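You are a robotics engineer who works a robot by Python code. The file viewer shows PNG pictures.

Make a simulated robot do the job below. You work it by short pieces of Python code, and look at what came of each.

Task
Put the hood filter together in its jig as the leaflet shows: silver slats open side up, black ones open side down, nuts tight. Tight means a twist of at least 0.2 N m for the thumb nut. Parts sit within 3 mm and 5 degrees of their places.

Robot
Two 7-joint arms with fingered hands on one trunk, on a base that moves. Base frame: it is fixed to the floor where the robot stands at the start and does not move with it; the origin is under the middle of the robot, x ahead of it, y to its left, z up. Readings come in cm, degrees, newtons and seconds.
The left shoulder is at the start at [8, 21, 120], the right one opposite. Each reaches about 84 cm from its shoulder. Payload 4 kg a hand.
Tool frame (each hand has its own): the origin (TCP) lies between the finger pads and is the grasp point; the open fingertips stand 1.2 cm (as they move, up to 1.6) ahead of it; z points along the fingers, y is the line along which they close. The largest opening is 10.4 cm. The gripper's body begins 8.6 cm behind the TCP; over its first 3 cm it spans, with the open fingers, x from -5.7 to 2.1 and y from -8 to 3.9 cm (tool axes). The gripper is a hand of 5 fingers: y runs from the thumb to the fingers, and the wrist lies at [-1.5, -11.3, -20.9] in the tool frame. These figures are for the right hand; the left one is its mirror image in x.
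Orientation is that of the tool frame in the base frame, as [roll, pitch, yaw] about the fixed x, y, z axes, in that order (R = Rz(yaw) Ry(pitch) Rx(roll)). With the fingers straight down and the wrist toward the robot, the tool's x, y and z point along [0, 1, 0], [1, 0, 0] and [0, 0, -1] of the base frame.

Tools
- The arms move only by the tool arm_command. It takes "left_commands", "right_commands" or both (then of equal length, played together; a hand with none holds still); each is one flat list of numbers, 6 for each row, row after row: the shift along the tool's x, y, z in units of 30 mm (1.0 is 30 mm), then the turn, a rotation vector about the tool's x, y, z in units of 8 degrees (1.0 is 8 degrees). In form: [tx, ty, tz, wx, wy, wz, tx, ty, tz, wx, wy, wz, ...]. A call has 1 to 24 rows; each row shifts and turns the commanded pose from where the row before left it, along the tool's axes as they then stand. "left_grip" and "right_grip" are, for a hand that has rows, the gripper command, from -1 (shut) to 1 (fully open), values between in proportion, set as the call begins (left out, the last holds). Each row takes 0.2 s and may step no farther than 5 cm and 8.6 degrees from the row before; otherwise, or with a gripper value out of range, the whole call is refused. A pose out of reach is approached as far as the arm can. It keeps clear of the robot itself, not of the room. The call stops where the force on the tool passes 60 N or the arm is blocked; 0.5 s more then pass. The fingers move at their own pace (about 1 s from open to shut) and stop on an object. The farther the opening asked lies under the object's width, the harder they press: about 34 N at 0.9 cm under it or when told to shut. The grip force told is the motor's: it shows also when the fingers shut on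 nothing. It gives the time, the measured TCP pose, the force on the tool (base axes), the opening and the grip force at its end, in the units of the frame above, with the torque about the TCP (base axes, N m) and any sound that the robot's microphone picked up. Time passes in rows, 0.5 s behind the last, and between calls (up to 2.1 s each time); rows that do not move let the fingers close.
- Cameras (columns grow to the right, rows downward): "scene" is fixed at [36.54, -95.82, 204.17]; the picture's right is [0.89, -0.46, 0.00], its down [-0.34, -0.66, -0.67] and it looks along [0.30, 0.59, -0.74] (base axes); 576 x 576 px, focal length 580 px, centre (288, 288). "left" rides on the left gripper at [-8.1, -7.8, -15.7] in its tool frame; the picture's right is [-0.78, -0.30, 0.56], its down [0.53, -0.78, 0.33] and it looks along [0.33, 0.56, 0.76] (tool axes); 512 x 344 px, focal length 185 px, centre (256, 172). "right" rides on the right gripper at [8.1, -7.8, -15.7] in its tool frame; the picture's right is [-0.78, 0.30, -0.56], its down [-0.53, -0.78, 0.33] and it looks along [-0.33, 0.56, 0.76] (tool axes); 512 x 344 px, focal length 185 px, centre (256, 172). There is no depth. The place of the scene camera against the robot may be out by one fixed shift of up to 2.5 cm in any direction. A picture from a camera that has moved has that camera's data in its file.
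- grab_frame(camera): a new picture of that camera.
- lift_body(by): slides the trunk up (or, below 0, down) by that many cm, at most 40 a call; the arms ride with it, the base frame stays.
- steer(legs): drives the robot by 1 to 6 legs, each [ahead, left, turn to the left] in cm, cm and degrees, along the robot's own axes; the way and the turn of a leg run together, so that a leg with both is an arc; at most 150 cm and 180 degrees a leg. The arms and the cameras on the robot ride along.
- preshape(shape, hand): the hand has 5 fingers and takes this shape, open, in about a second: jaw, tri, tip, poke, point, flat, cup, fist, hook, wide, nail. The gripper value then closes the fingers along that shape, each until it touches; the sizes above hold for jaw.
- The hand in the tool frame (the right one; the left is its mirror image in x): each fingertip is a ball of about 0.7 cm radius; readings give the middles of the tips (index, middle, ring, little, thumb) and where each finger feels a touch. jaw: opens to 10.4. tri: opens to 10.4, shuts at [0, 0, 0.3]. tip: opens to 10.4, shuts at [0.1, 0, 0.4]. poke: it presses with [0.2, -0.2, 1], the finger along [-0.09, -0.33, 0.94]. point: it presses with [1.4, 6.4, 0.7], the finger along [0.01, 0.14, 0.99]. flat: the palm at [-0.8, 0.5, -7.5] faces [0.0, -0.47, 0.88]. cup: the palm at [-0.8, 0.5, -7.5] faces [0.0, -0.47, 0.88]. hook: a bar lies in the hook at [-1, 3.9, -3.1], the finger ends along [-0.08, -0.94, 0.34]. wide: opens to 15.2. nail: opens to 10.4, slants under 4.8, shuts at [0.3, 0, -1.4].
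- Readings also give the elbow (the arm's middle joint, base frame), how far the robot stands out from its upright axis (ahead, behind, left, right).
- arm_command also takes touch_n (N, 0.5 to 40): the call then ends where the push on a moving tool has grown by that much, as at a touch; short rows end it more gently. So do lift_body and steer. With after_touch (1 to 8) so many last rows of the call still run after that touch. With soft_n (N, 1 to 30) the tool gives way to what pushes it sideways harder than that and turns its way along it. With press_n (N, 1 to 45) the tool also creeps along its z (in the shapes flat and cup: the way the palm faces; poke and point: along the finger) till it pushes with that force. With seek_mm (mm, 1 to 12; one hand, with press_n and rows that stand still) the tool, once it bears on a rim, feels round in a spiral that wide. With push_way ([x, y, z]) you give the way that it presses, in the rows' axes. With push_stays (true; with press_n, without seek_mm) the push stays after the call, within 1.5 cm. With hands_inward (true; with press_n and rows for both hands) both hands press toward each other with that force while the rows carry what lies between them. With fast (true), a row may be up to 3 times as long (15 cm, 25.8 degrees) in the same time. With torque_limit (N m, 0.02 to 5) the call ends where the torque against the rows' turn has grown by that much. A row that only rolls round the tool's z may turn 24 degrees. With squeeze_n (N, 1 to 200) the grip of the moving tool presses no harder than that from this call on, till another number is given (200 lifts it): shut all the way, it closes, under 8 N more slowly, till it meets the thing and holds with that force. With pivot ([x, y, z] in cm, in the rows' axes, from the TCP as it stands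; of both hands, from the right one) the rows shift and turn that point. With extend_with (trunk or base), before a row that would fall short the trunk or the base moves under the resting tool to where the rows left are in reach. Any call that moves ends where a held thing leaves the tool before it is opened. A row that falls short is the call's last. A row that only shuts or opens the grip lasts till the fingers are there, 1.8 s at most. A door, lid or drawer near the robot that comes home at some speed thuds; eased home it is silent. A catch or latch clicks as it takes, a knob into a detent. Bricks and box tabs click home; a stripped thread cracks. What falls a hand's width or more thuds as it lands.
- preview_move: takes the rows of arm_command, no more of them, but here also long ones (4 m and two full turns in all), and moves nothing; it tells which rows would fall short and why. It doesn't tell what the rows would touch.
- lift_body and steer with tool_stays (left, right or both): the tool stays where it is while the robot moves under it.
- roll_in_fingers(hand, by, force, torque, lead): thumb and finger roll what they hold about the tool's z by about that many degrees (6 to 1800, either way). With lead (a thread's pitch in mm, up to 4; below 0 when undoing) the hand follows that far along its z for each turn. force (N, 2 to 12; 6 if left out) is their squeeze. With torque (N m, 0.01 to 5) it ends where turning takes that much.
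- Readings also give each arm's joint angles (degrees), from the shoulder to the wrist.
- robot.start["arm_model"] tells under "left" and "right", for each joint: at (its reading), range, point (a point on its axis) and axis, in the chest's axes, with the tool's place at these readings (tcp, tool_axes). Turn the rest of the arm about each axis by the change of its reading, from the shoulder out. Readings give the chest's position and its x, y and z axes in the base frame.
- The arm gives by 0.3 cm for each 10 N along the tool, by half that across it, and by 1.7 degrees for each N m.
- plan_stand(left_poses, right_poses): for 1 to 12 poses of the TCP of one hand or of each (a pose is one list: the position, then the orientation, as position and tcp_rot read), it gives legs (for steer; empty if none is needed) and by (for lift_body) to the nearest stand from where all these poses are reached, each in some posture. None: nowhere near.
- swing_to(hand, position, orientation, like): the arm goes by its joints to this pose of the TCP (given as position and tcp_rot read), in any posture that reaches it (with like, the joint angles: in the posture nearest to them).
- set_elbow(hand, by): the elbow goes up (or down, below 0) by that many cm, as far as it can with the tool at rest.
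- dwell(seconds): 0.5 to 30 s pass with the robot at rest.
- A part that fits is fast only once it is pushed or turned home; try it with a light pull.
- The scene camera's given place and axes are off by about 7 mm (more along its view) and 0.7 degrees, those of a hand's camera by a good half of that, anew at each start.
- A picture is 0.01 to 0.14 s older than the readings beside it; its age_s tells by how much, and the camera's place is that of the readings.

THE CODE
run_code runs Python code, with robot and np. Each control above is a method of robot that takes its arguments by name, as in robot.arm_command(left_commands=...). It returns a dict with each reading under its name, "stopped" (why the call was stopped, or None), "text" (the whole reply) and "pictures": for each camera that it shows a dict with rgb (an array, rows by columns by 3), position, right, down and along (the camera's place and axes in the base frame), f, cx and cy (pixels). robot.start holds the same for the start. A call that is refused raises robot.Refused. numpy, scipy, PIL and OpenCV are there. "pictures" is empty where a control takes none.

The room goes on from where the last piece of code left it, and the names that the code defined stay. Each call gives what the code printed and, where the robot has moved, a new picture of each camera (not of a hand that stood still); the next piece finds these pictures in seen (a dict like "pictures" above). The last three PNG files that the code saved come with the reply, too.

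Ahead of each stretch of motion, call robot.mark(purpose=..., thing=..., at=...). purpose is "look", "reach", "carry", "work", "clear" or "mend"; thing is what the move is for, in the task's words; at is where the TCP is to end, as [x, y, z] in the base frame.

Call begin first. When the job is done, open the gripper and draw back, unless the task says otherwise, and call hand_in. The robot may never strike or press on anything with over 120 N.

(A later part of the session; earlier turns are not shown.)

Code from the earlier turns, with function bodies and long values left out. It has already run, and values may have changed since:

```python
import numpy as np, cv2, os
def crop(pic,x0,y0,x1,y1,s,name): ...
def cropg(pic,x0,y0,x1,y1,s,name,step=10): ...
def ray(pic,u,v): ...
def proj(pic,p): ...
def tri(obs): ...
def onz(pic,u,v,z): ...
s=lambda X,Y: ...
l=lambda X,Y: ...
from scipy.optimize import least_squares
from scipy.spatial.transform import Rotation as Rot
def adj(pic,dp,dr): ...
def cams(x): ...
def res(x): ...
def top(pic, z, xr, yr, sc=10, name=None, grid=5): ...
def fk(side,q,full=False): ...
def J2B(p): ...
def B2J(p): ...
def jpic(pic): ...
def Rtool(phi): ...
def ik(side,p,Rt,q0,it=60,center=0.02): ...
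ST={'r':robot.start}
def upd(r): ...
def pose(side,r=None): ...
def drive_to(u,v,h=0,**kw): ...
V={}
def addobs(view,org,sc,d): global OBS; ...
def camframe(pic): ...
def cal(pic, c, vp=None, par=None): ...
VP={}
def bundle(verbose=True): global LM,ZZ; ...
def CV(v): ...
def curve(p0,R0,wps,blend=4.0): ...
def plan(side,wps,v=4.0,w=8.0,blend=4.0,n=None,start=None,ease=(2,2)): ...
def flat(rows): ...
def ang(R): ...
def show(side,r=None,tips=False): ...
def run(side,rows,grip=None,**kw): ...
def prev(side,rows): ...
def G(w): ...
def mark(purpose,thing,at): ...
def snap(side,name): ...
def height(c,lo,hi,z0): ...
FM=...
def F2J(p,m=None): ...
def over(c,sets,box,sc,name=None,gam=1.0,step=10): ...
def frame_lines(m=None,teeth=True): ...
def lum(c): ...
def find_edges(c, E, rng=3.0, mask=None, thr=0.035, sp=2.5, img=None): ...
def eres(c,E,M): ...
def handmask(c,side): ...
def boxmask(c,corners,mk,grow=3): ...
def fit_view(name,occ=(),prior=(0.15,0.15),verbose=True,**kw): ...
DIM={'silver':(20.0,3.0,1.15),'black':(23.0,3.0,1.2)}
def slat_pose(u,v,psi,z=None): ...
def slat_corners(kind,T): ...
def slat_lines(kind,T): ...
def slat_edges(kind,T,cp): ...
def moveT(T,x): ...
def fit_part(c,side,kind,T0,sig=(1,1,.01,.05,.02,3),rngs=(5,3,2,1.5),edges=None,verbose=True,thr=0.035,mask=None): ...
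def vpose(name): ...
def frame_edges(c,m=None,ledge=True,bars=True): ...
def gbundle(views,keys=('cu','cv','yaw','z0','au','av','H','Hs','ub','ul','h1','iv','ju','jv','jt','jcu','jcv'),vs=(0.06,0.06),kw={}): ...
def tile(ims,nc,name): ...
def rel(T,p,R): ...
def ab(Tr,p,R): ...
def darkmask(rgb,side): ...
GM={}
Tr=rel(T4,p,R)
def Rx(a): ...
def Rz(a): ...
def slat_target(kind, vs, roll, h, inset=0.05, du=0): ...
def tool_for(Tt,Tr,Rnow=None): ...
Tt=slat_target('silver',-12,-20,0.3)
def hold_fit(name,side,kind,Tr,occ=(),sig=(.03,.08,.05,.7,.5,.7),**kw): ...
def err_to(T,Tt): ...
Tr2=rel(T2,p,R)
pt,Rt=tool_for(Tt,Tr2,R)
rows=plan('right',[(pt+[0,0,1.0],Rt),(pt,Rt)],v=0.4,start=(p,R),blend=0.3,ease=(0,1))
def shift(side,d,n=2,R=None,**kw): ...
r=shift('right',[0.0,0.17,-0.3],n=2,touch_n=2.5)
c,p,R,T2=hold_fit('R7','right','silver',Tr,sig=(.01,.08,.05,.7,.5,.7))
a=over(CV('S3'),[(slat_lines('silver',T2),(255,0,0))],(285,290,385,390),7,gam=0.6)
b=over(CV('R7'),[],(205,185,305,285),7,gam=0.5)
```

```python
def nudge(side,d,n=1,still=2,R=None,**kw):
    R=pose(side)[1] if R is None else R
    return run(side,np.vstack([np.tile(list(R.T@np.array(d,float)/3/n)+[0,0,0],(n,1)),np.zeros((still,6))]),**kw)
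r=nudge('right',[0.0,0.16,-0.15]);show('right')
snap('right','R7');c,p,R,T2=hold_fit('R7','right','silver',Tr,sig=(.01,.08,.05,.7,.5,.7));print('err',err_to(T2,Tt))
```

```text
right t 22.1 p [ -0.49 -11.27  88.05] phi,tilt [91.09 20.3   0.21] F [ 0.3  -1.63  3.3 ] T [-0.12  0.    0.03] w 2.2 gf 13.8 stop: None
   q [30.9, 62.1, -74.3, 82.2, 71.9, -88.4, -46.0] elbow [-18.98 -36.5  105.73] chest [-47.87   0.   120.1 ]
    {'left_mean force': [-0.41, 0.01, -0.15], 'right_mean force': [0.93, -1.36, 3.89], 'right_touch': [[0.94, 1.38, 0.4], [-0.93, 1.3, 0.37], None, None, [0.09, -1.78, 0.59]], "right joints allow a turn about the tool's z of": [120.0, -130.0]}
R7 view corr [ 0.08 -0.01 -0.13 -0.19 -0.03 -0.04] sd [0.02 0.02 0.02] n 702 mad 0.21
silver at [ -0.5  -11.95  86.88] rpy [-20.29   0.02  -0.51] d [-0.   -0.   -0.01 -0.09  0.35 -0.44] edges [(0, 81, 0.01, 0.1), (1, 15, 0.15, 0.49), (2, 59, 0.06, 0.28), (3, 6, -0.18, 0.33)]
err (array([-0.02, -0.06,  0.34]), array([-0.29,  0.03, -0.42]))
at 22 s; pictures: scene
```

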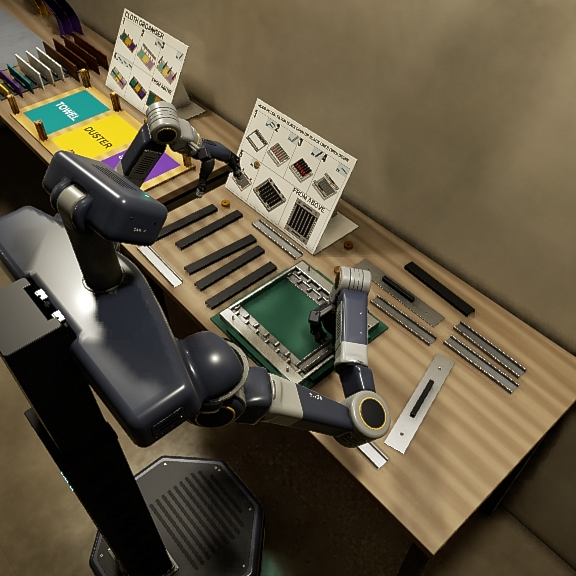

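```python
mark('clear','silver slat',p+[0,0,3])
r=nudge('right',[0,0,0.12],n=1,still=2,grip=G(3.9));show('right',tips=True)
snap('right','R8');c=fit_view('R8',prior=(.08,.08),occ=[slat_corners('silver',slat_target('silver',-12,0,0))])
Ts=fit_part(c,'R','silver',slat_target('silver',-12,0,0),sig=(.2,.2,.2,2,1,1),rngs=(3,2,1.5));print(err_to(Ts,slat_target('silver',-12,0,0)))
over(c,[(slat_lines('silver',Ts),(255,0,0))],(110,100,340,290),6,'a.png',gam=0.8)
```

```text
right t 23.1 p [ -0.48 -11.32  88.05] phi,tilt [91.09 20.2   0.21] F [0.2  0.77 0.2 ] T [0.05 0.01 0.01] w 3.81 gf 0.1 stop: None
   q [31.0, 62.0, -74.3, 82.3, 71.9, -88.3, -46.0] elbow [-19.06 -36.67 105.6 ] chest [-47.84   0.02 120.09]
   tips [[0.89, 2.64, 0.37], [-0.9, 2.65, 0.47], [-2.5, -0.61, -6.13], [-3.66, -0.73, -6.67], [0.03, -2.8, 0.35]]
    {'left_mean force': [0.08, 0.02, -0.01], 'right_mean force': [-0.02, -0.16, 0.43], "right joints allow a turn about the tool's z of": [120.0, -130.0]}
R8 view corr [ 0.09  0.09  0.01 -0.17 -0.05  0.1 ] sd [0.02 0.02 0.02] n 701 mad 0.21
silver at [ -0.54 -12.    85.73] rpy [ 0.07 -0.08 -0.12] d [-0.06 -0.07 -0.    0.07 -0.08 -0.04] edges [(0, 72, 0.04, 0.1), (1, 17, 0.01, 0.21), (2, 57, 0.01, 0.12)]
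(array([-0.06, -0.07, -0.  ]), array([ 0.07, -0.08, -0.04]))
at 23 s; pictures: scene, right, a.png
```

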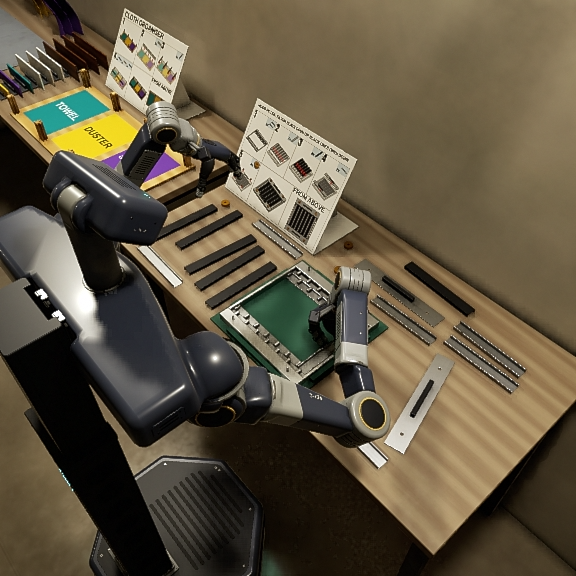

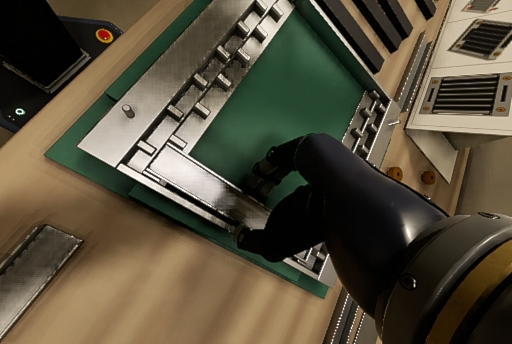

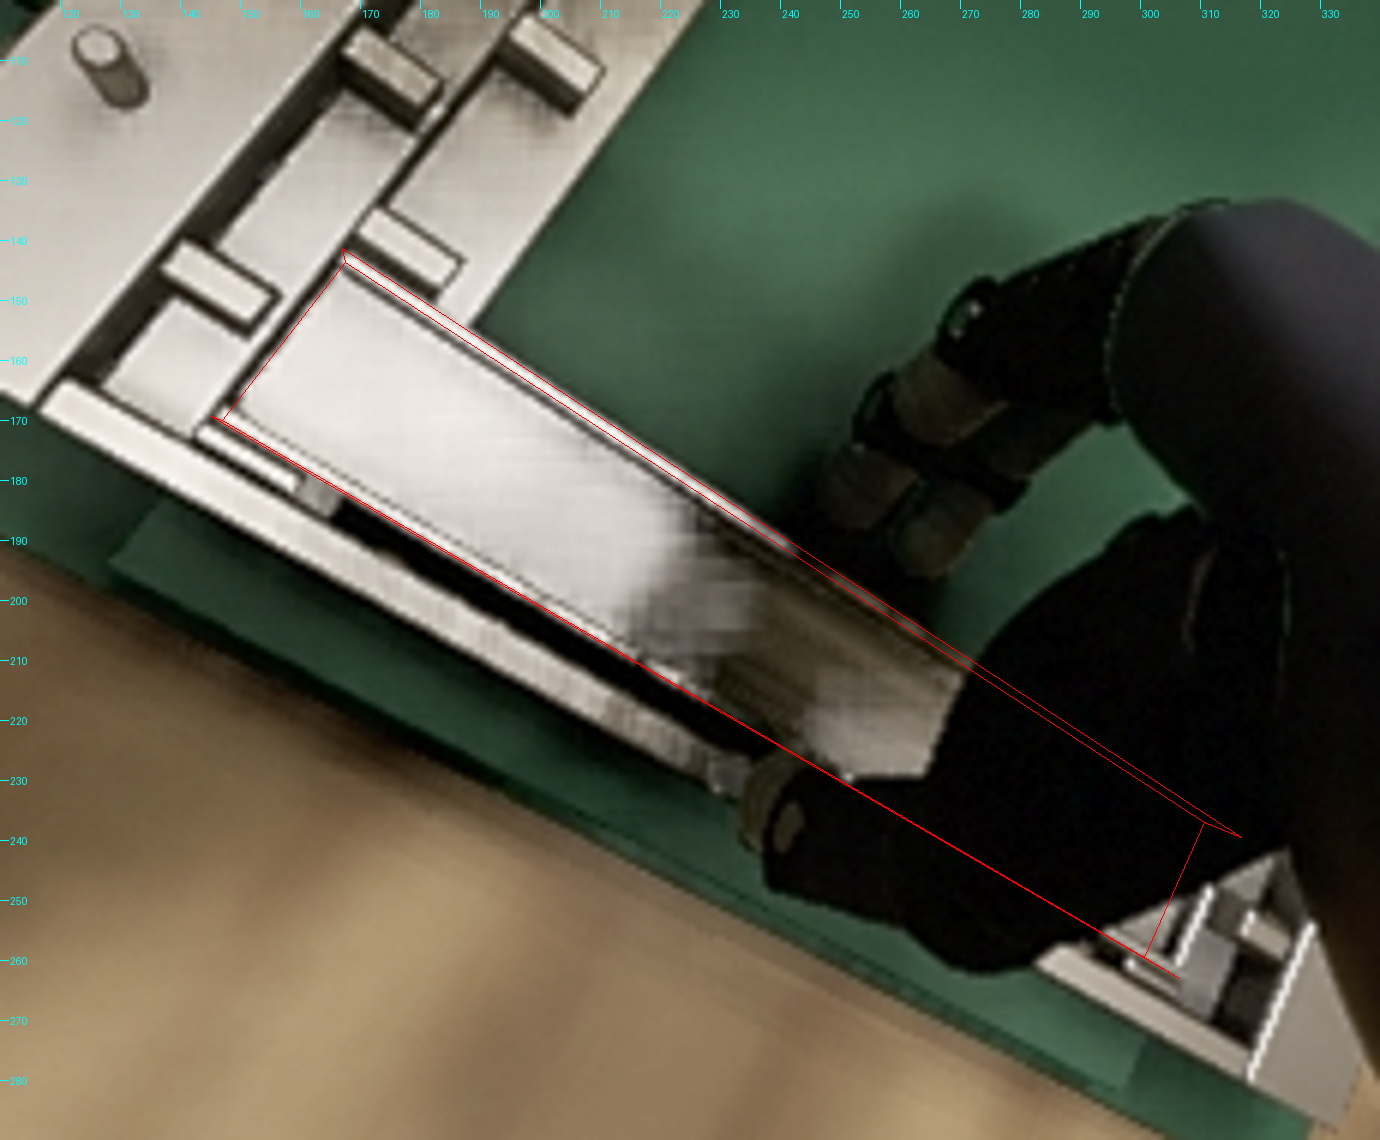

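```python
PLACED=[slat_corners('silver',Ts)]
V['R8']['occ']=list(PLACED);p,R=vpose('R6');V['R6']['occ']=[slat_corners('silver',ab(Tr,p,R))];p,R=vpose('R5');V['R5']['occ']=[slat_corners('silver',ab(Tr,p,R))]
gbundle(['S0','R0','L0','L1','R1','R2','R3','R5','R6','R8'],vs=(0.07,0.1))
c=CV('R1')
TS={}
for nm,g in {'S3':(21,-16.8,91.5),'S5':(24.4,-38.9,90),'S6':(29.9,-37.7,88.5),'S7':(-12.7,-30.9,88.2)}.items():
    print(nm,end=' ');TS[nm]=fit_part(CV('S0'),'S','silver',slat_pose(*g),rngs=(3,2,1.5))
c=CV('R5');TS['S7']=fit_part(c,'R','silver',TS['S7'])
def pick_pose(T,phi0,z,dy=0.15):
    psi=np.degrees(np.arctan2(T[1][1,0],T[1][0,0]));phi=psi+90
    phi=phi0+(phi-phi0+90)%180-90;R=Rtool(phi);return np.array([T[0][0],T[0][1],z])+R[:,1]*dy,R
p,R=vpose('R8');pp,Rp=pick_pose(TS['S7'],0,89)
rows=plan('right',[(p+[0,0,5],R),(pp+[0,0,4],Rp),(pp,Rp)],v=3,start=(p,R),blend=2.5);print(len(rows),prev('right',rows))
```

```text
{'cu': (-0.49, 0.07), 'cv': (0.05, 0.07), 'yaw': (-0.12, 0.1), 'z0': (85.5, 0.14), 'au': (14.38, 0.03), 'av': (14.57, 0.03), 'H': (2.16, 0.02), 'Hs': (2.13, 0.02), 'ub': (11.71, 0.02), 'ul': (8.01, 0.02), 'h1': (0.41, 0.03), 'iv': (14.08, 0.03), 'ju': (16.56, 0.03), 'jv': (16.56, 0.03), 'jt': (0.46, 0.04), 'jcu': (0.09, 0.01), 'jcv': (0.02, 0.01)} bias 0.2663209176295397
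{'S': array([ 1.47,  1.79, -0.64,  0.09, -0.26,  0.28]), 'R': array([ 0.28,  0.1 ,  0.49,  0.01, -0.65, -0.08]), 'L': array([-0.22, -0.16, -0.51,  0.12,  0.09,  0.12])} [0.09 0.07 0.12 0.07 0.06 0.09 0.14 0.12 0.14 0.11 0.12 0.11]
S0 None 343 0.12
R0 [-0.01 -0.    0.03  0.05 -0.07 -0.02] 266 0.11
L0 [ 0.05 -0.02  0.   -0.02 -0.04  0.  ] 253 0.14
L1 [-0.06 -0.    0.04  0.01  0.05 -0.03] 372 0.12
R1 [ 0.01 -0.02 -0.02 -0.03 -0.    0.01] 121 0.10
R2 [-0.02 -0.05 -0.04  0.06  0.03 -0.02] 336 0.11
R3 [-0.03  0.03 -0.    0.04 -0.01  0.04] 290 0.13
R5 [-0.03 -0.02 -0.04 -0.12  0.1   0.01] 284 0.14
R6 [ 0.03  0.06  0.01 -0.   -0.02 -0.04] 442 0.13
R8 [ 0.05  0.01  0.01 -0.09 -0.05  0.08] 445 0.15
{'n1': array([20.4 ,  6.32, 86.35]), 'n2': array([20.19,  0.6 , 86.31]), 't1FL': array([30.1 ,  5.08, 84.92]), 't1FR': array([ 30.56, -23.56,  84.02]), 't1NL': array([25.37,  5.16, 84.88]), 't1NR': array([ 24.13, -24.32,  86.27]), 't1hL': array([27.52,  1.06, 85.43]), 't1hR': array([ 30.51, -18.23,  81.51]), 't2FL': array([ 19.05, -29.93,  85.23]), 't2FR': array([ 20.21, -34.47,  85.23]), 't2NL': array([ -9.08, -37.38,  85.29]), 't2NR': array([ -7.78, -42.14,  85.36]), 't2hF': array([ 15.31, -33.3 ,  86.07]), 't2hN': array([ -4.52, -38.63,  85.57])}
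S3 silver at [ 20.52 -17.04  84.93] rpy [-0.   -0.   91.33] d [-0.22  0.48  0.   -0.   -0.   -0.17] edges [(0, 18, 0.66, 0.17), (1, 4, 0.4, 0.32), (2, 48, 0.11, 0.12), (3, 3, 0.24, 0.02)]
S5 silver at [ 24.24 -38.9   84.93] rpy [-0.01 -0.   90.42] d [-0.    0.16  0.   -0.01 -0.    0.42] edges [(0, 48, 0.43, 0.13), (1, 5, 0.34, 0.55), (2, 56, 0.3, 0.14), (3, 4, 0.5, 0.27)]
S6 silver at [ 29.53 -37.61  84.93] rpy [-0.01 -0.   88.66] d [ 0.08  0.37  0.   -0.01 -0.    0.16] edges [(0, 41, 0.61, 0.07), (1, 4, 0.19, 0.76), (2, 54, 0.27, 0.13), (3, 4, 0.28, 0.59)]
S7 silver at [-12.75 -30.73  84.93] rpy [-0.   -0.   88.49] d [ 0.16  0.05  0.   -0.   -0.    0.29] edges [(0, 21, 0.32, 0.07), (1, 6, 0.07, 0.05), (2, 58, 0.11, 0.11), (3, 5, 0.08, 0.07)]
silver at [-12.94 -30.75  84.92] rpy [-0.02  0.   87.77] d [-0.02  0.19 -0.01 -0.02  0.   -0.72] edges [(0, 130, -0.27, 0.2), (2, 86, -0.37, 0.13), (3, 21, 0.01, 0.16)]
17 every row is in reach
right fingertips at the last pose, as now bent (base frame): [[81.3, -42.4, 88.5], [81.7, -44.1, 88.5], [78.9, -46.5, 95.0], [79.1, -47.7, 95.6], [76.2, -44.5, 88.6]]
at 23 s; pictures: scene
```

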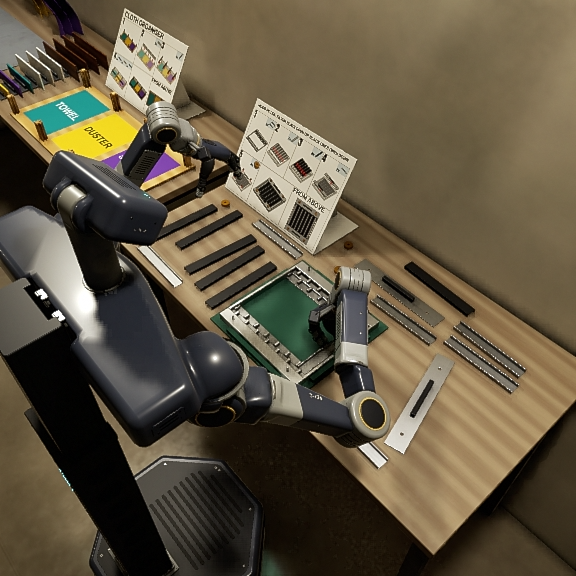

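```python
ZT=FM['z0']-FM['jt'];print(ZT)
PLACED=[slat_corners('silver',slat_target('silver',-12,0,0))]
TS['S7']=fit_part(CV('R5'),'R','silver',slat_pose(-12.9,-30.75,87.8))
def wdt(side): return ST['r'][side+'_grip_width']
cnt={'n':10}
def vs_(side,kind=None,frame=True,occ=(),verbose=True,**kw):
    cnt['n']+=1;nm=side[0].upper()+str(cnt['n']);snap(side,nm);V[nm]['occ']=list(PLACED)+list(occ);V[nm]['kw']=kw
    c=fit_view(nm,prior=(.07,.1),occ=V[nm]['occ'],verbose=verbose,**kw) if frame else CV(nm)
    return (nm,c)+vpose(nm)
def autobox(c,pts,m=15):
    q=proj(c,pts);x0,y0=np.maximum(q.min(0)-m,0).astype(int);x1,y1=np.minimum(q.max(0)+m,c['rgb'].shape[1::-1]).astype(int);return (int(x0),int(y0),int(x1),int(y1))
def look_slat(c,kind,T,name='a.png',w=800,extra=(),gam=0.8):
    b=autobox(c,slat_corners(kind,T));sc=min(w/(b[2]-b[0]),w/(b[3]-b[1]));return over(c,[(slat_lines(kind,T),(255,0,0))]+list(extra),b,sc,name,gam=gam,step=20)
p,R=vpose('R8');pp,Rp=pick_pose(TS['S7'],0,88.6)
rows=plan('right',[(p+[0,0,5],R),(pp+[0,0,4],Rp),(pp,Rp)],v=3,start=(p,R),blend=2.5)
mark('reach','silver slat',pp-[0,0,2.4])
r=run('right',rows,grip=G(4.3));show('right')
nm,c,p,R=vs_('right');print(p,ang(R),pp)
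T=fit_part(c,'R','silver',TS['S7']);look_slat(c,'silver',T);
```

```text
85.04097180560787
silver at [-12.91 -30.8   85.03] rpy [-0.02  0.   87.63] d [-0.05  0.01 -0.01 -0.02  0.   -0.17] edges [(0, 130, -0.37, 0.31), (2, 85, -0.54, 0.24), (3, 21, -0.03, 0.15)]
right t 27.2 p [-12.53 -30.72  88.73] phi,tilt [-2.38 -0.1   0.1 ] F [ 0.19 -0.05 -0.1 ] T [ 0.03 -0.01  0.03] w 4.3 gf 0.0 stop: None
   q [107.1, -8.9, -69.8, 129.3, 13.6, -95.8, -32.8] elbow [-40.52 -15.46  90.53] chest [-48.02  -0.01 120.15]
    {"right joints allow a turn about the tool's z of": [70.0, -220.0]}
R11 view corr [ 0.01 -0.25  0.07 -0.19 -0.08  0.02] sd [0.03 0.03 0.04] n 205 mad 0.16
[-12.58 -30.91  88.84] [-2.38 -0.1  -0.05] [-12.76 -30.81  88.6 ]
silver at [-12.86 -30.85  85.03] rpy [-0.03  0.   88.16] d [-0.04 -0.06  0.   -0.   -0.    0.53] edges [(0, 58, 0.08, 0.07), (2, 69, 0.07, 0.13), (3, 15, -0.01, 0.23)]
at 27 s; pictures: scene, right, a.png
```

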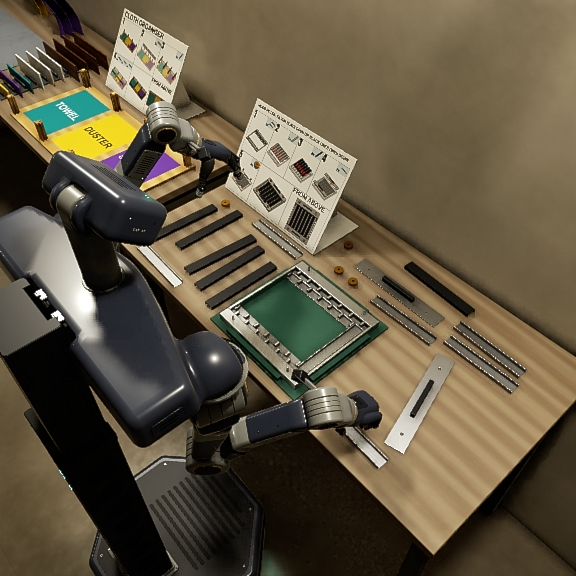

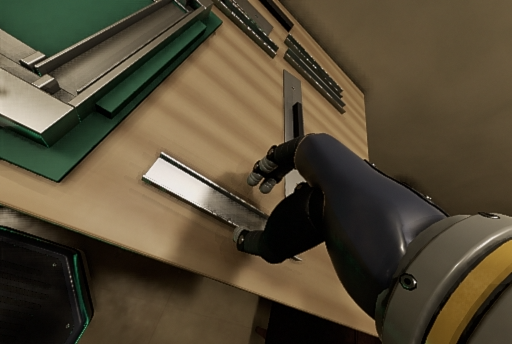

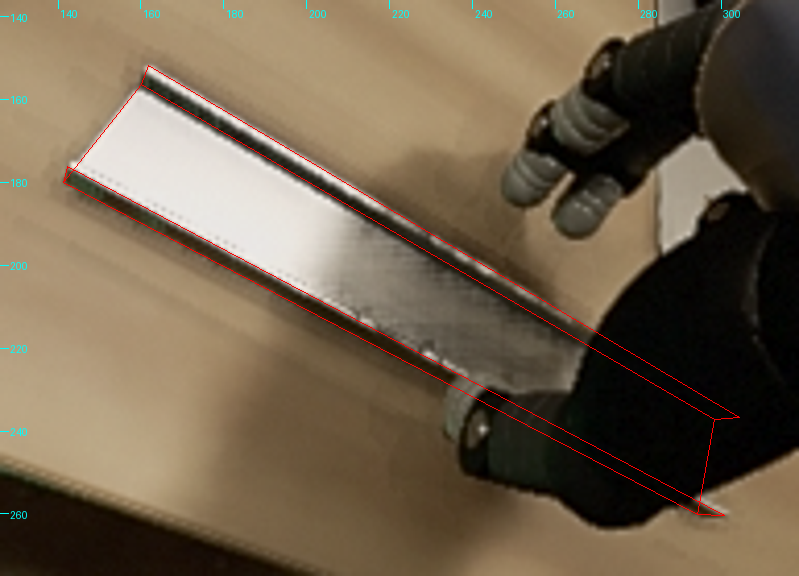

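```python
ZG_=86.22
def descend_close(side,kind,T,p,R,phi0,zg=None,sq=14,dy=0.15,du=0):
    pp,Rp=pick_pose(T,phi0,zg or ZG_,dy);pp=pp+Rp[:,0]*du
    rows=plan(side,[(pp+[0,0,1.2],Rp),(pp,Rp)],v=0.6,start=(p,R),blend=0.5,ease=(0,2))
    r=run(side,rows,touch_n=3);show(side)
    z=pose(side)[0][2]
    if z>pp[2]+0.3:print('NOT DOWN');return None
    r=run(side,np.zeros((1,6)),grip=-1,squeeze_n=sq);show(side,tips=True);return r
r=descend_close('right','silver',T,p,R,0)
nm,c,p,R=vs_('right');print(p,ang(R))
T=fit_part(c,'R','silver',T,mask=GM['R'],sig=(1,1,.1,.1,.2,3));Tr=rel(T,p,R);print(Tr[0]);look_slat(c,'silver',T);
```

```text
right t 29.1 p [-12.62 -30.81  86.19] phi,tilt [-1.98 -0.1   0.1 ] F [-0.37 -0.63  0.  ] T [ 0.01 -0.02 -0.01] w 4.34 gf 0.1 stop: stopped in row 6 (right hand): the force on the tool changed by as much as was asked; the commanded pose now lies on the row's line, as far along as the tool got
   q [93.2, -12.6, -53.8, 126.7, 13.4, -90.2, -37.8] elbow [-41.26 -13.5   91.14] chest [-48.04  -0.02 120.16]
    {'right_touch': [None, [-1.33, 2.64, 1.21], None, None, None], "right joints allow a turn about the tool's z of": [80.0, -220.0], 'stopped in row 6 (right hand)': "the force on the tool changed by as much as was asked; the commanded pose now lies on the row's line, as far along as the tool got"}
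right t 29.9 p [-12.64 -30.8   86.22] phi,tilt [-1.98  0.    0.1 ] F [-0.04  0.63  2.4 ] T [-0.    0.06  0.01] w 2.67 gf 1.9 stop: None
   q [93.3, -12.5, -53.9, 126.7, 13.4, -90.3, -37.6] elbow [-41.59 -13.61  90.86] chest [-48.05  -0.01 120.17]
   tips [[0.9, 1.94, 0.41], [-0.96, 1.92, 0.4], [-2.49, -0.7, -5.57], [-3.72, -0.75, -6.25], [0.0, -2.44, 0.31]]
    {'left_mean force': [0.13, -0.05, -0.28], 'right_mean force': [0.08, -0.17, 1.38], 'right_touch': [[0.85, 1.34, 0.38], [-1.01, 1.45, 0.64], None, None, [0.27, -2.22, 0.8]], "right joints allow a turn about the tool's z of": [80.0, -220.0]}
R12 view corr [-0.03 -0.19  0.02 -0.15  0.   -0.  ] sd [0.03 0.03 0.04] n 180 mad 0.13
[-12.73 -30.92  86.33] [-1.94  0.   -0.02]
silver at [-12.99 -30.86  85.1 ] rpy [-0.02  0.09 88.12] d [-0.02  0.14  0.07  0.01  0.08 -0.04] edges [(0, 59, -0.02, 0.05), (1, 7, 0.9, 0.46), (2, 82, -0.01, 0.1), (3, 17, 0.02, 0.21)]
[ 0.05 -0.27  1.24]
at 30 s; pictures: scene, right, a.png
```

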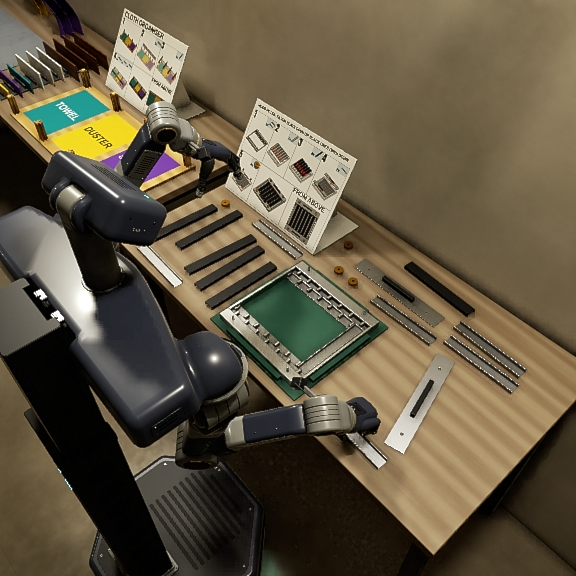

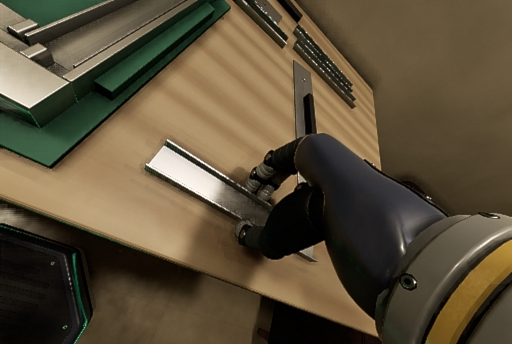

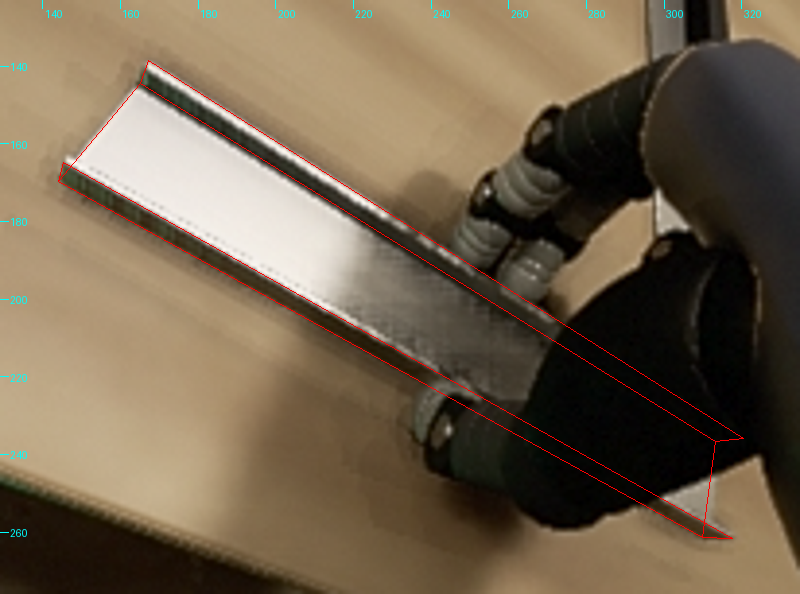

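```python
r=nudge('right',[0,0,0.06],n=1,still=2,grip=-1,squeeze_n=14);show('right',tips=True)
nm,c,p,R=vs_('right');print(p,ang(R))
T=fit_part(c,'R','silver',T,mask=GM['R'],sig=(1,1,.1,.1,.2,3));Tr=rel(T,p,R);print(Tr[0])
```

```text
right t 31.1 p [-12.64 -30.78  86.22] phi,tilt [-1.98  0.    0.2 ] F [-0.39 -0.31 -0.7 ] T [-0.03 -0.    0.01] w 2.53 gf 14.1 stop: None
   q [93.2, -12.7, -53.8, 126.8, 13.4, -90.3, -37.8] elbow [-41.56 -13.49  90.93] chest [-48.04  -0.03 120.16]
   tips [[0.93, 1.78, 0.36], [-0.88, 1.82, 0.29], [-2.49, -0.72, -6.32], [-3.58, -0.54, -6.81], [0.05, -2.19, 0.27]]
    {'left_mean force': [-0.24, -0.05, -0.15], 'right_mean force': [-0.01, 0.08, 0.25], 'right_touch': [[0.96, 1.32, 0.44], [-0.87, 1.3, 0.32], None, None, [0.03, -1.63, 0.36]], "right joints allow a turn about the tool's z of": [80.0, -220.0]}
R13 view corr [-0.03 -0.2   0.03 -0.15 -0.01 -0.01] sd [0.03 0.03 0.04] n 181 mad 0.14
[-12.72 -30.91  86.34] [-1.93 -0.07 -0.  ]
silver at [-12.95 -30.87  85.18] rpy [-0.01  0.19 88.47] d [-0.   -0.05  0.08  0.01  0.1   0.35] edges [(0, 58, -0.04, 0.05), (1, 7, 0.49, 0.56), (2, 81, -0.02, 0.1), (3, 16, 0.02, 0.17)]
[ 0.03 -0.23  1.16]
at 31 s; pictures: scene
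```

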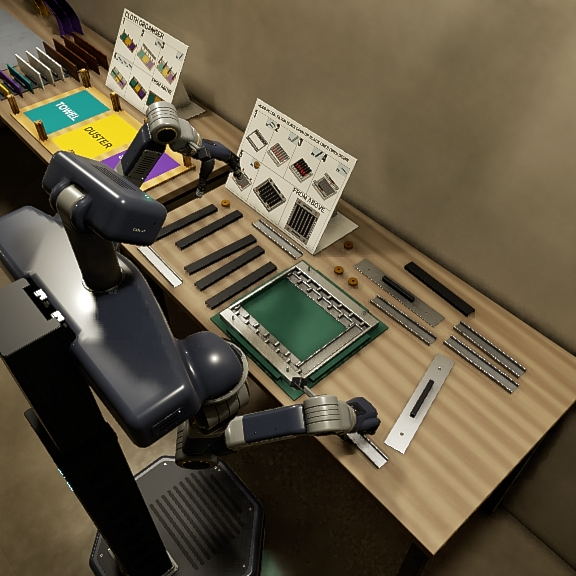

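```python
BIAS=0.26
def fit_view(name,occ=(),prior=(0.07,0.1),verbose=True,**kw):
    c0=cal(V[name],name[0]);x=np.zeros(6)
    for it,rng in enumerate((3.5,2.5,1.5,1.3)):
        c=adj(c0,x[:3],x[3:]);E=frame_edges(c,**kw);mk=handmask(c,name[0])
        for o in occ:mk=boxmask(c,o,mk)
        M=find_edges(c,E,rng,mk)
        if len(M)<30:print('no frame edges');VP.pop(name,None);return c0
        pol=np.array([E[m[0]][3] for m in M])
        def res(x):
            e=eres(adj(c0,x[:3],x[3:]),E,M)-BIAS*pol;e=np.sign(e)*np.sqrt(np.log1p((e/0.5)**2))*0.5
            return np.concatenate([e/0.8,x[:3]/prior[0],x[3:]/prior[1]])
        so=least_squares(res,x);x=so.x
    VP[name]=x;c=adj(c0,x[:3],x[3:]);e=eres(c,E,M)-BIAS*pol
    if verbose:print(name,'view corr',x,'n',len(M),'mad %.2f'%np.median(np.abs(e)))
    return c
GV=['S0','R0','L0','L1','R1','R2','R3','R5','R6','R8','R11','R13']
gbundle(GV,vs=(0.07,0.1));ZT=FM['z0']-FM['jt']
c=CV('R13');p,R=vpose('R13')
T=fit_part(c,'R','silver',slat_pose(-12.95,-30.8,88.4,ZT+0.08),mask=GM['R'],sig=(1,1,.08,.1,.3,3));Tr=rel(T,p,R);print(Tr[0])
Tt=slat_target('silver',-8,-17,0.12);pt,Rt=tool_for(Tt,Tr,Rtool(90));print(pt,ang(Rt))
def carry_rows(side,p,R,pt,Rt,up=5.5,hov=1.7,v=3.5,via=None):
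    wps=[(p+[0,0,up],R)]+(via or [])+[(pt+[0,0,4.5],Rt),(pt+[0,0,hov],Rt)]
    return plan(side,wps,v=v,w=8,start=(p,R),blend=2.5)
rows=carry_rows('right',p,R,pt,Rt);print(len(rows),prev('right',rows))
```

```text
{'cu': (-0.41, 0.05), 'cv': (0.16, 0.05), 'yaw': (-0.12, 0.1), 'z0': (85.51, 0.13), 'au': (14.4, 0.02), 'av': (14.58, 0.02), 'H': (2.14, 0.02), 'Hs': (2.12, 0.02), 'ub': (11.71, 0.02), 'ul': (8.01, 0.02), 'h1': (0.39, 0.02), 'iv': (14.08, 0.02), 'ju': (16.56, 0.03), 'jv': (16.56, 0.03), 'jt': (0.47, 0.03), 'jcu': (0.08, 0.01), 'jcv': (0.02, 0.01)} bias 0.24201957670461596
{'S': array([ 1.49,  1.86, -0.6 ,  0.09, -0.27,  0.29]), 'R': array([ 0.39,  0.07,  0.56,  0.04, -0.69, -0.1 ]), 'L': array([-0.31, -0.12, -0.47,  0.14,  0.06,  0.11])} [0.08 0.06 0.11 0.07 0.06 0.09 0.14 0.11 0.14 0.11 0.12 0.11]
S0 None 341 0.12
R0 [-0.01  0.05  0.02  0.12 -0.05  0.03] 267 0.11
L0 [ 0.04 -0.01 -0.   -0.01 -0.04  0.  ] 252 0.13
L1 [-0.05  0.    0.05 -0.    0.03 -0.03] 372 0.12
R1 [ 0.01  0.04 -0.02  0.05  0.02  0.03] 121 0.10
R2 [-0.01 -0.04 -0.05  0.05  0.03 -0.04] 339 0.11
R3 [-0.03  0.03 -0.01  0.03 -0.02  0.02] 290 0.13
R5 [-0.03 -0.02 -0.05 -0.12  0.08 -0.  ] 282 0.14
R6 [ 0.02  0.07  0.03  0.   -0.04 -0.07] 442 0.14
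R8 [ 0.04  0.02  0.03 -0.08 -0.07  0.05] 434 0.16
R11 [ 0.03 -0.09  0.02 -0.05 -0.05  0.04] 128 0.06
R13 [-0.01 -0.04 -0.02 -0.03  0.    0.03] 113 0.06
{'n1': array([20.49,  6.44, 86.34]), 'n2': array([20.25,  0.73, 86.34]), 't1FL': array([30.19,  5.19, 84.93]), 't1FR': array([ 30.69, -23.44,  83.98]), 't1NL': array([25.46,  5.28, 84.88]), 't1NR': array([ 23.86, -24.4 ,  86.77]), 't1hL': array([27.59,  1.18, 85.47]), 't1hR': array([ 30.39, -18.23,  81.79]), 't2FL': array([ 19.17, -29.82,  85.18]), 't2FR': array([ 20.34, -34.36,  85.17]), 't2NL': array([ -9.  , -37.33,  85.26]), 't2NR': array([ -7.69, -42.09,  85.33]), 't2hF': array([ 15.43, -33.2 ,  86.03]), 't2hN': array([ -4.44, -38.57,  85.53])}
silver at [-12.84 -30.75  85.14] rpy [ 0.01  0.19 88.49] d [ 0.06 -0.11  0.03  0.01  0.19  0.09] edges [(0, 58, -0.03, 0.05), (1, 7, 0.21, 0.57), (2, 81, -0.02, 0.1), (3, 16, 0.01, 0.17)]
[-0.05 -0.13  1.13]
[-0.47 -7.37 87.49] [89.48 16.93  0.19]
16 every row is in reach
right fingertips at the last pose, as now bent (base frame): [[83.4, -16.9, 88.2], [85.1, -16.4, 88.3], [86.8, -16.5, 95.4], [87.8, -15.9, 95.8], [85.2, -20.3, 89.5]]
at 31 s; pictures: scene
```

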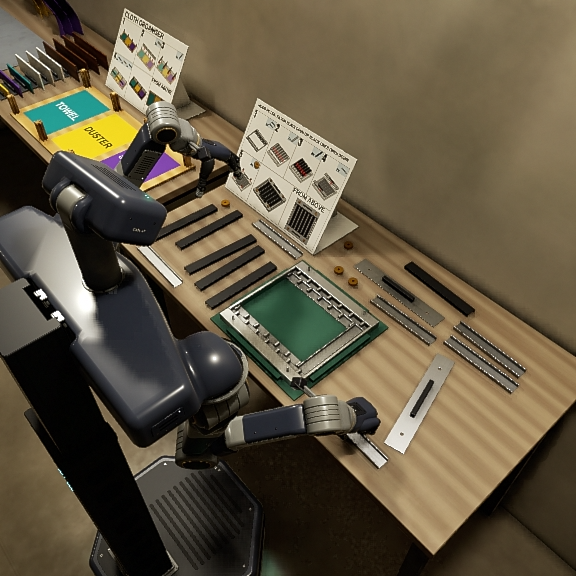

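```python
ENDPOL={'v':0}
def slat_edges(kind,T,cp):
    L,W,H=DIM[kind];q=T[1].T@(cp-T[0]);E=[]
    for b in(-1,1):
        if kind=='silver':
            E.append(([-L/2,b*W/2,H],[L/2,b*W/2,H],[0,-b,0],1))
            z=0.0 if b*q[0]>L/2 else 0.12
            E.append(([b*L/2,-W/2+.3,z],[b*L/2,W/2-.3,z],[-b,0,0],ENDPOL['v']))
        else:
            z=0 if b*q[1]>W/2 else H
            E.append(([-L/2,b*W/2,z],[L/2,b*W/2,z],[0,-b,0],-1))
            z=H-0.12 if b*q[0]>L/2 else H
            E.append(([b*L/2,-W/2+.2,z],[b*L/2,W/2-.2,z],[-b,0,0],-1))
    return [(T[1]@a+T[0],T[1]@b+T[0],T[1]@n,p) for a,b,n,p in E]
def hold(side,kind,Tr,sig=(.015,.08,.04,.7,.5,.7),**kw):
    cnt['n']+=1;k=side[0].upper();nm=k+str(cnt['n']);snap(side,nm);p,R=vpose(nm);T=ab(Tr,p,R)
    V[nm]['occ']=list(PLACED)+[slat_corners(kind,T)];V[nm]['kw']=kw
    c=fit_view(nm,occ=V[nm]['occ'],**kw);p,R=vpose(nm);T=ab(Tr,p,R)
    T2=fit_part(c,k,kind,T,mask=GM[k],sig=sig,rngs=(2.5,1.5,1.2))
    return nm,c,p,R,T2
PLACED=[slat_corners('silver',slat_target('silver',-12,0,0))]
mark('carry','silver slat',pt)
r=run('right',rows);show('right')
nm,c,p,R,T2=hold('right','silver',Tr);print('err',err_to(T2,Tt))
look_slat(c,'silver',T2,extra=[(frame_lines(),(0,0,255))],w=1000);
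```

```text
right t 34.6 p [-0.61 -7.42 89.04] phi,tilt [89.57 16.8   0.52] F [ 0.32  0.43 -0.1 ] T [ 0.01  0.01 -0.02] w 2.44 gf 14.0 stop: None
   q [22.7, 54.6, -60.5, 81.6, 63.4, -94.4, -44.5] elbow [-19.05 -32.01 101.89] chest [-47.93   0.04 119.95]
    {'right_touch': [[0.95, 1.3, 0.36], [-0.95, 1.34, 0.35], None, None, [-0.03, -1.71, 0.31]], "right joints allow a turn about the tool's z of": [110.0, -130.0]}
R14 view corr [ 0.14 -0.06 -0.04 -0.17 -0.04 -0.03] n 917 mad 0.14
silver at [-0.62 -7.84 88.03] rpy [ 16.73  -0.5  179.33] d [ 0.01  0.03  0.02 -0.25 -0.32 -0.52] edges [(0, 61, 0.04, 0.17), (1, 5, 0.08, 0.1), (2, 82, 0.02, 0.09), (3, 16, 0.55, 0.48)]
err (array([-0.19, -0.02,  1.57]), array([ 0.27,  0.5 , -0.55]))
at 35 s; pictures: scene, right, a.png
```

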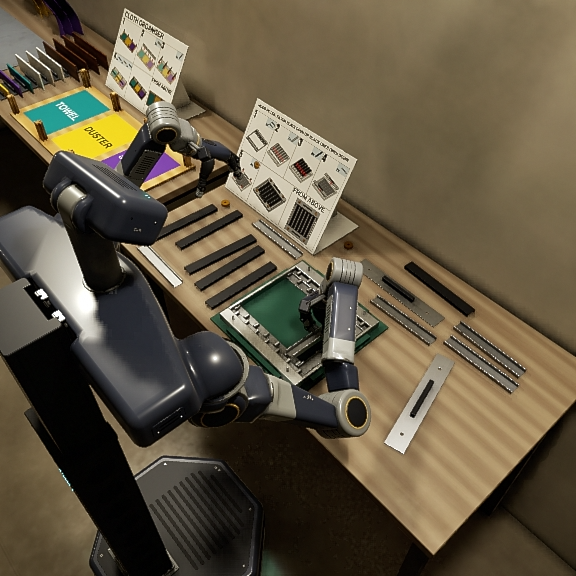

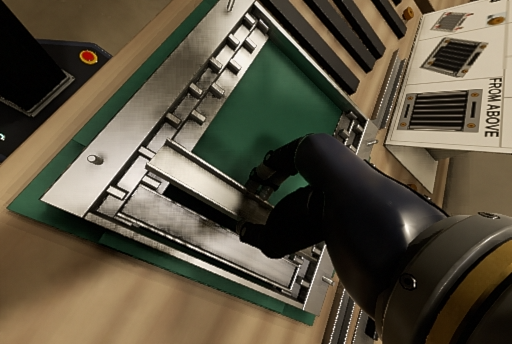

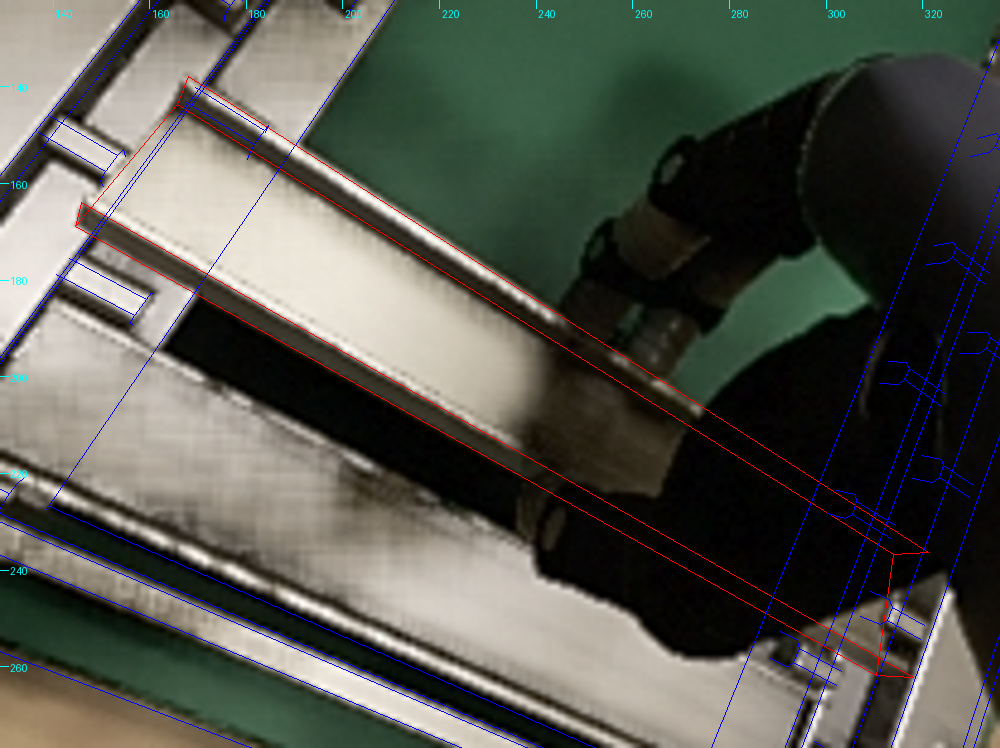

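```python
def lower(side,kind,Tt,T2,p,R,Tr,kw={},rel_open=3.9,tol=(0.15,0.2,0.45)):
    Tr2=rel(T2,p,R);pt,Rt=tool_for(Tt,Tr2,R);h=p[2]-pt[2]
    rows=plan(side,[(pt+[0,0,0.65*h],Rt),(pt,Rt)],v=0.4,start=(p,R),blend=0.3,ease=(0,1))
    r=run(side,rows,touch_n=2.5);show(side)
    nm,c,p,R,T3=hold(side,kind,Tr,**kw);e,er=err_to(T3,Tt);print('err',e,er)
    ok=abs(e[0])<tol[0] and abs(e[1])+abs(er[2])*0.18<tol[1]+0.05 and e[2]<tol[2] and abs(er[1])<1.5
    return ok,nm,c,p,R,T3
def release(side,kind,vs,w=3.9,up=0.05,kw={}):
    p,R=pose(side);mark('clear',kind+' slat',p+[0,0,3])
    r=nudge(side,[0,0,up],n=1,still=1,grip=G(w));show(side)
    Tn=slat_target(kind,vs,0,0)
    nm,c,p,R=vs_(side,occ=[slat_corners(kind,Tn)],**kw);ENDPOL['v']=1
    Ts=fit_part(c,side[0].upper(),kind,Tn,sig=(.2,.2,.2,2,1,1),rngs=(3,2,1.5));ENDPOL['v']=0;print('seated err',err_to(Ts,Tn))
    PLACED.append(slat_corners(kind,Tn));look_slat(c,kind,Tn,w=900);return nm,c,p,R
ok,nm,c,p,R,T3=lower('right','silver',Tt,T2,p,R,Tr)
if ok:nm,c,p,R=release('right','silver',-8)
else:look_slat(c,'silver',T3,extra=[(frame_lines(),(0,0,255))],w=1000)
```

```text
right t 36.1 p [-0.53 -7.42 88.11] phi,tilt [89.98 17.1   0.21] F [ 0.07 -0.12 -1.3 ] T [ 0.01 -0.    0.01] w 2.4 gf 14.2 stop: stopped in row 5 (right hand): the force on the tool changed by as much as was asked; the commanded pose now lies on the row's line, as far along as the tool got
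   q [22.7, 53.7, -61.2, 81.2, 62.3, -93.4, -45.6] elbow [-19.38 -32.12 101.53] chest [-47.93   0.07 119.94]
    {'right_touch': [[0.85, 1.27, 0.42], [-0.85, 1.26, 0.36], None, None, [0.13, -1.64, 0.32]], "right joints allow a turn about the tool's z of": [240.0, -130.0], 'stopped in row 5 (right hand)': "the force on the tool changed by as much as was asked; the commanded pose now lies on the row's line, as far along as the tool got"}
R15 view corr [-0.11 -0.07  0.11 -0.07 -0.02  0.02] n 917 mad 0.17
silver at [-0.52 -7.87 87.07] rpy [ 16.53  -0.52 178.15] d [ 0.01  0.07  0.01 -0.8  -1.14 -2.01] edges [(0, 59, 0.11, 0.19), (1, 5, -0.46, 0.73), (2, 84, 0.06, 0.09), (3, 12, 1.15, 0.4)]
err [-0.09 -0.05  0.62] [ 0.48  0.51 -1.74]
at 36 s; pictures: scene, right, a.png
```

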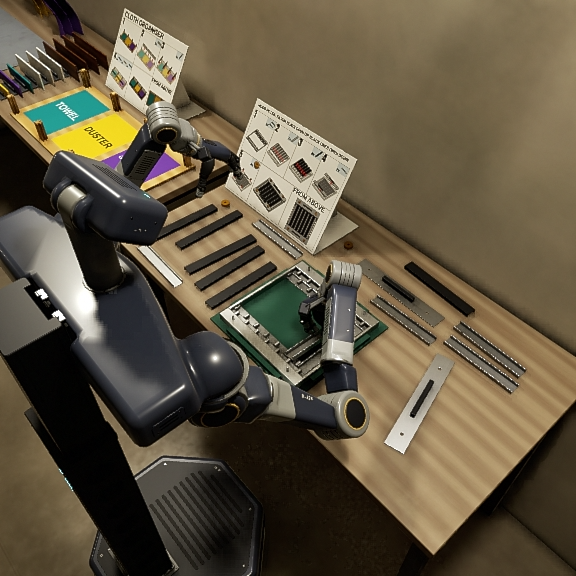

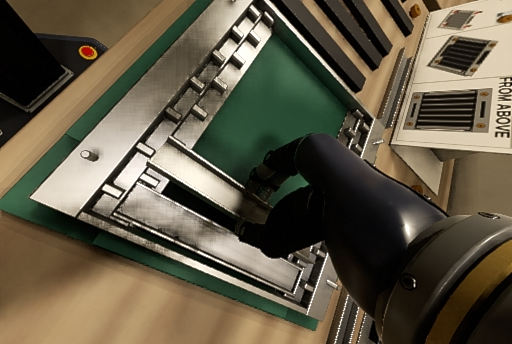

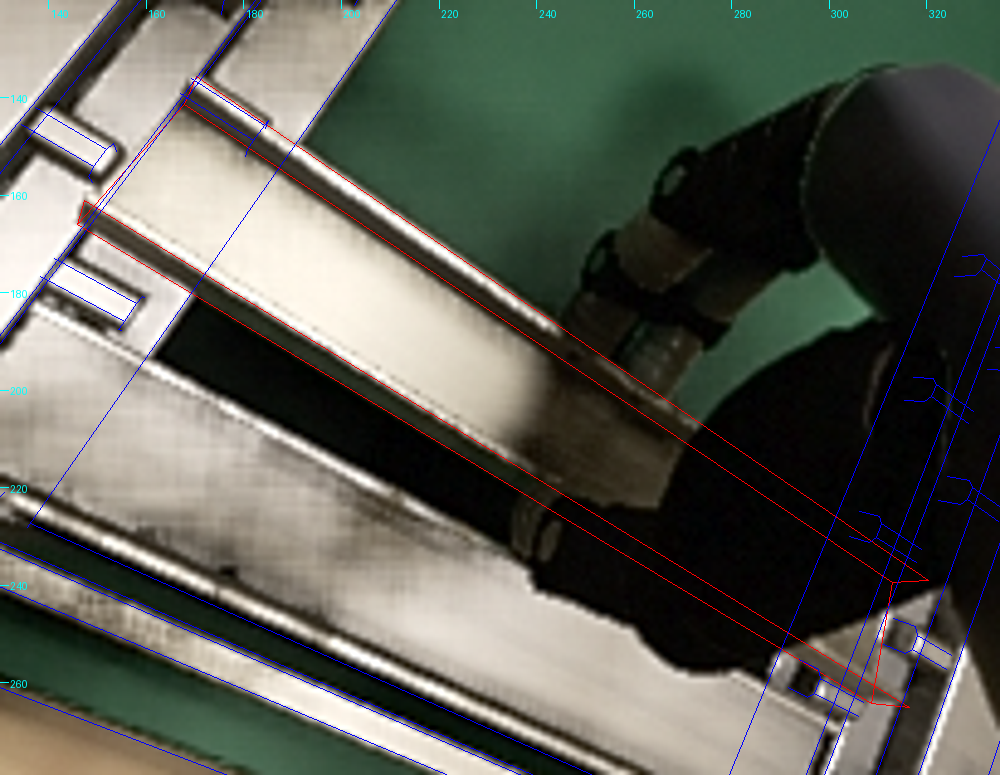

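```python
T3b=fit_part(c,'R','silver',T3,mask=GM['R'],sig=(.015,.1,.05,1,2,2),rngs=(2,1.5,1.2));print(err_to(T3b,Tt))
c0=CV('R14')
ims=[over(c0,[],(130,125,200,195),7,gam=.9),over(c,[],(130,125,200,195),7,gam=.9),over(c,[(slat_lines('silver',T3b),(255,0,0)),(frame_lines(),(0,0,255))],(130,125,200,195),7,gam=.9),
over(c0,[],(275,235,345,305),7,gam=.7),over(c,[],(275,235,345,305),7,gam=.7),over(c,[(slat_lines('silver',T3b),(255,0,0)),(frame_lines(),(0,0,255)),(slat_lines('silver',slat_target('silver',-12,0,0)),(0,255,0))],(275,235,345,305),7,gam=.7)]
tile(ims,3,'a.png')
```

```text
silver at [-0.53 -7.88 87.08] rpy [ 16.83  -1.68 178.23] d [ 0.01  0.02  0.01  0.3  -1.09  0.41] edges [(0, 59, 0.01, 0.2), (1, 7, -0.08, 0.57), (2, 84, 0.0, 0.1), (3, 16, 0.73, 0.4)]
(array([-0.1 , -0.06,  0.63]), array([ 0.2 ,  1.68, -1.66]))
at 36 s; pictures: a.png
```

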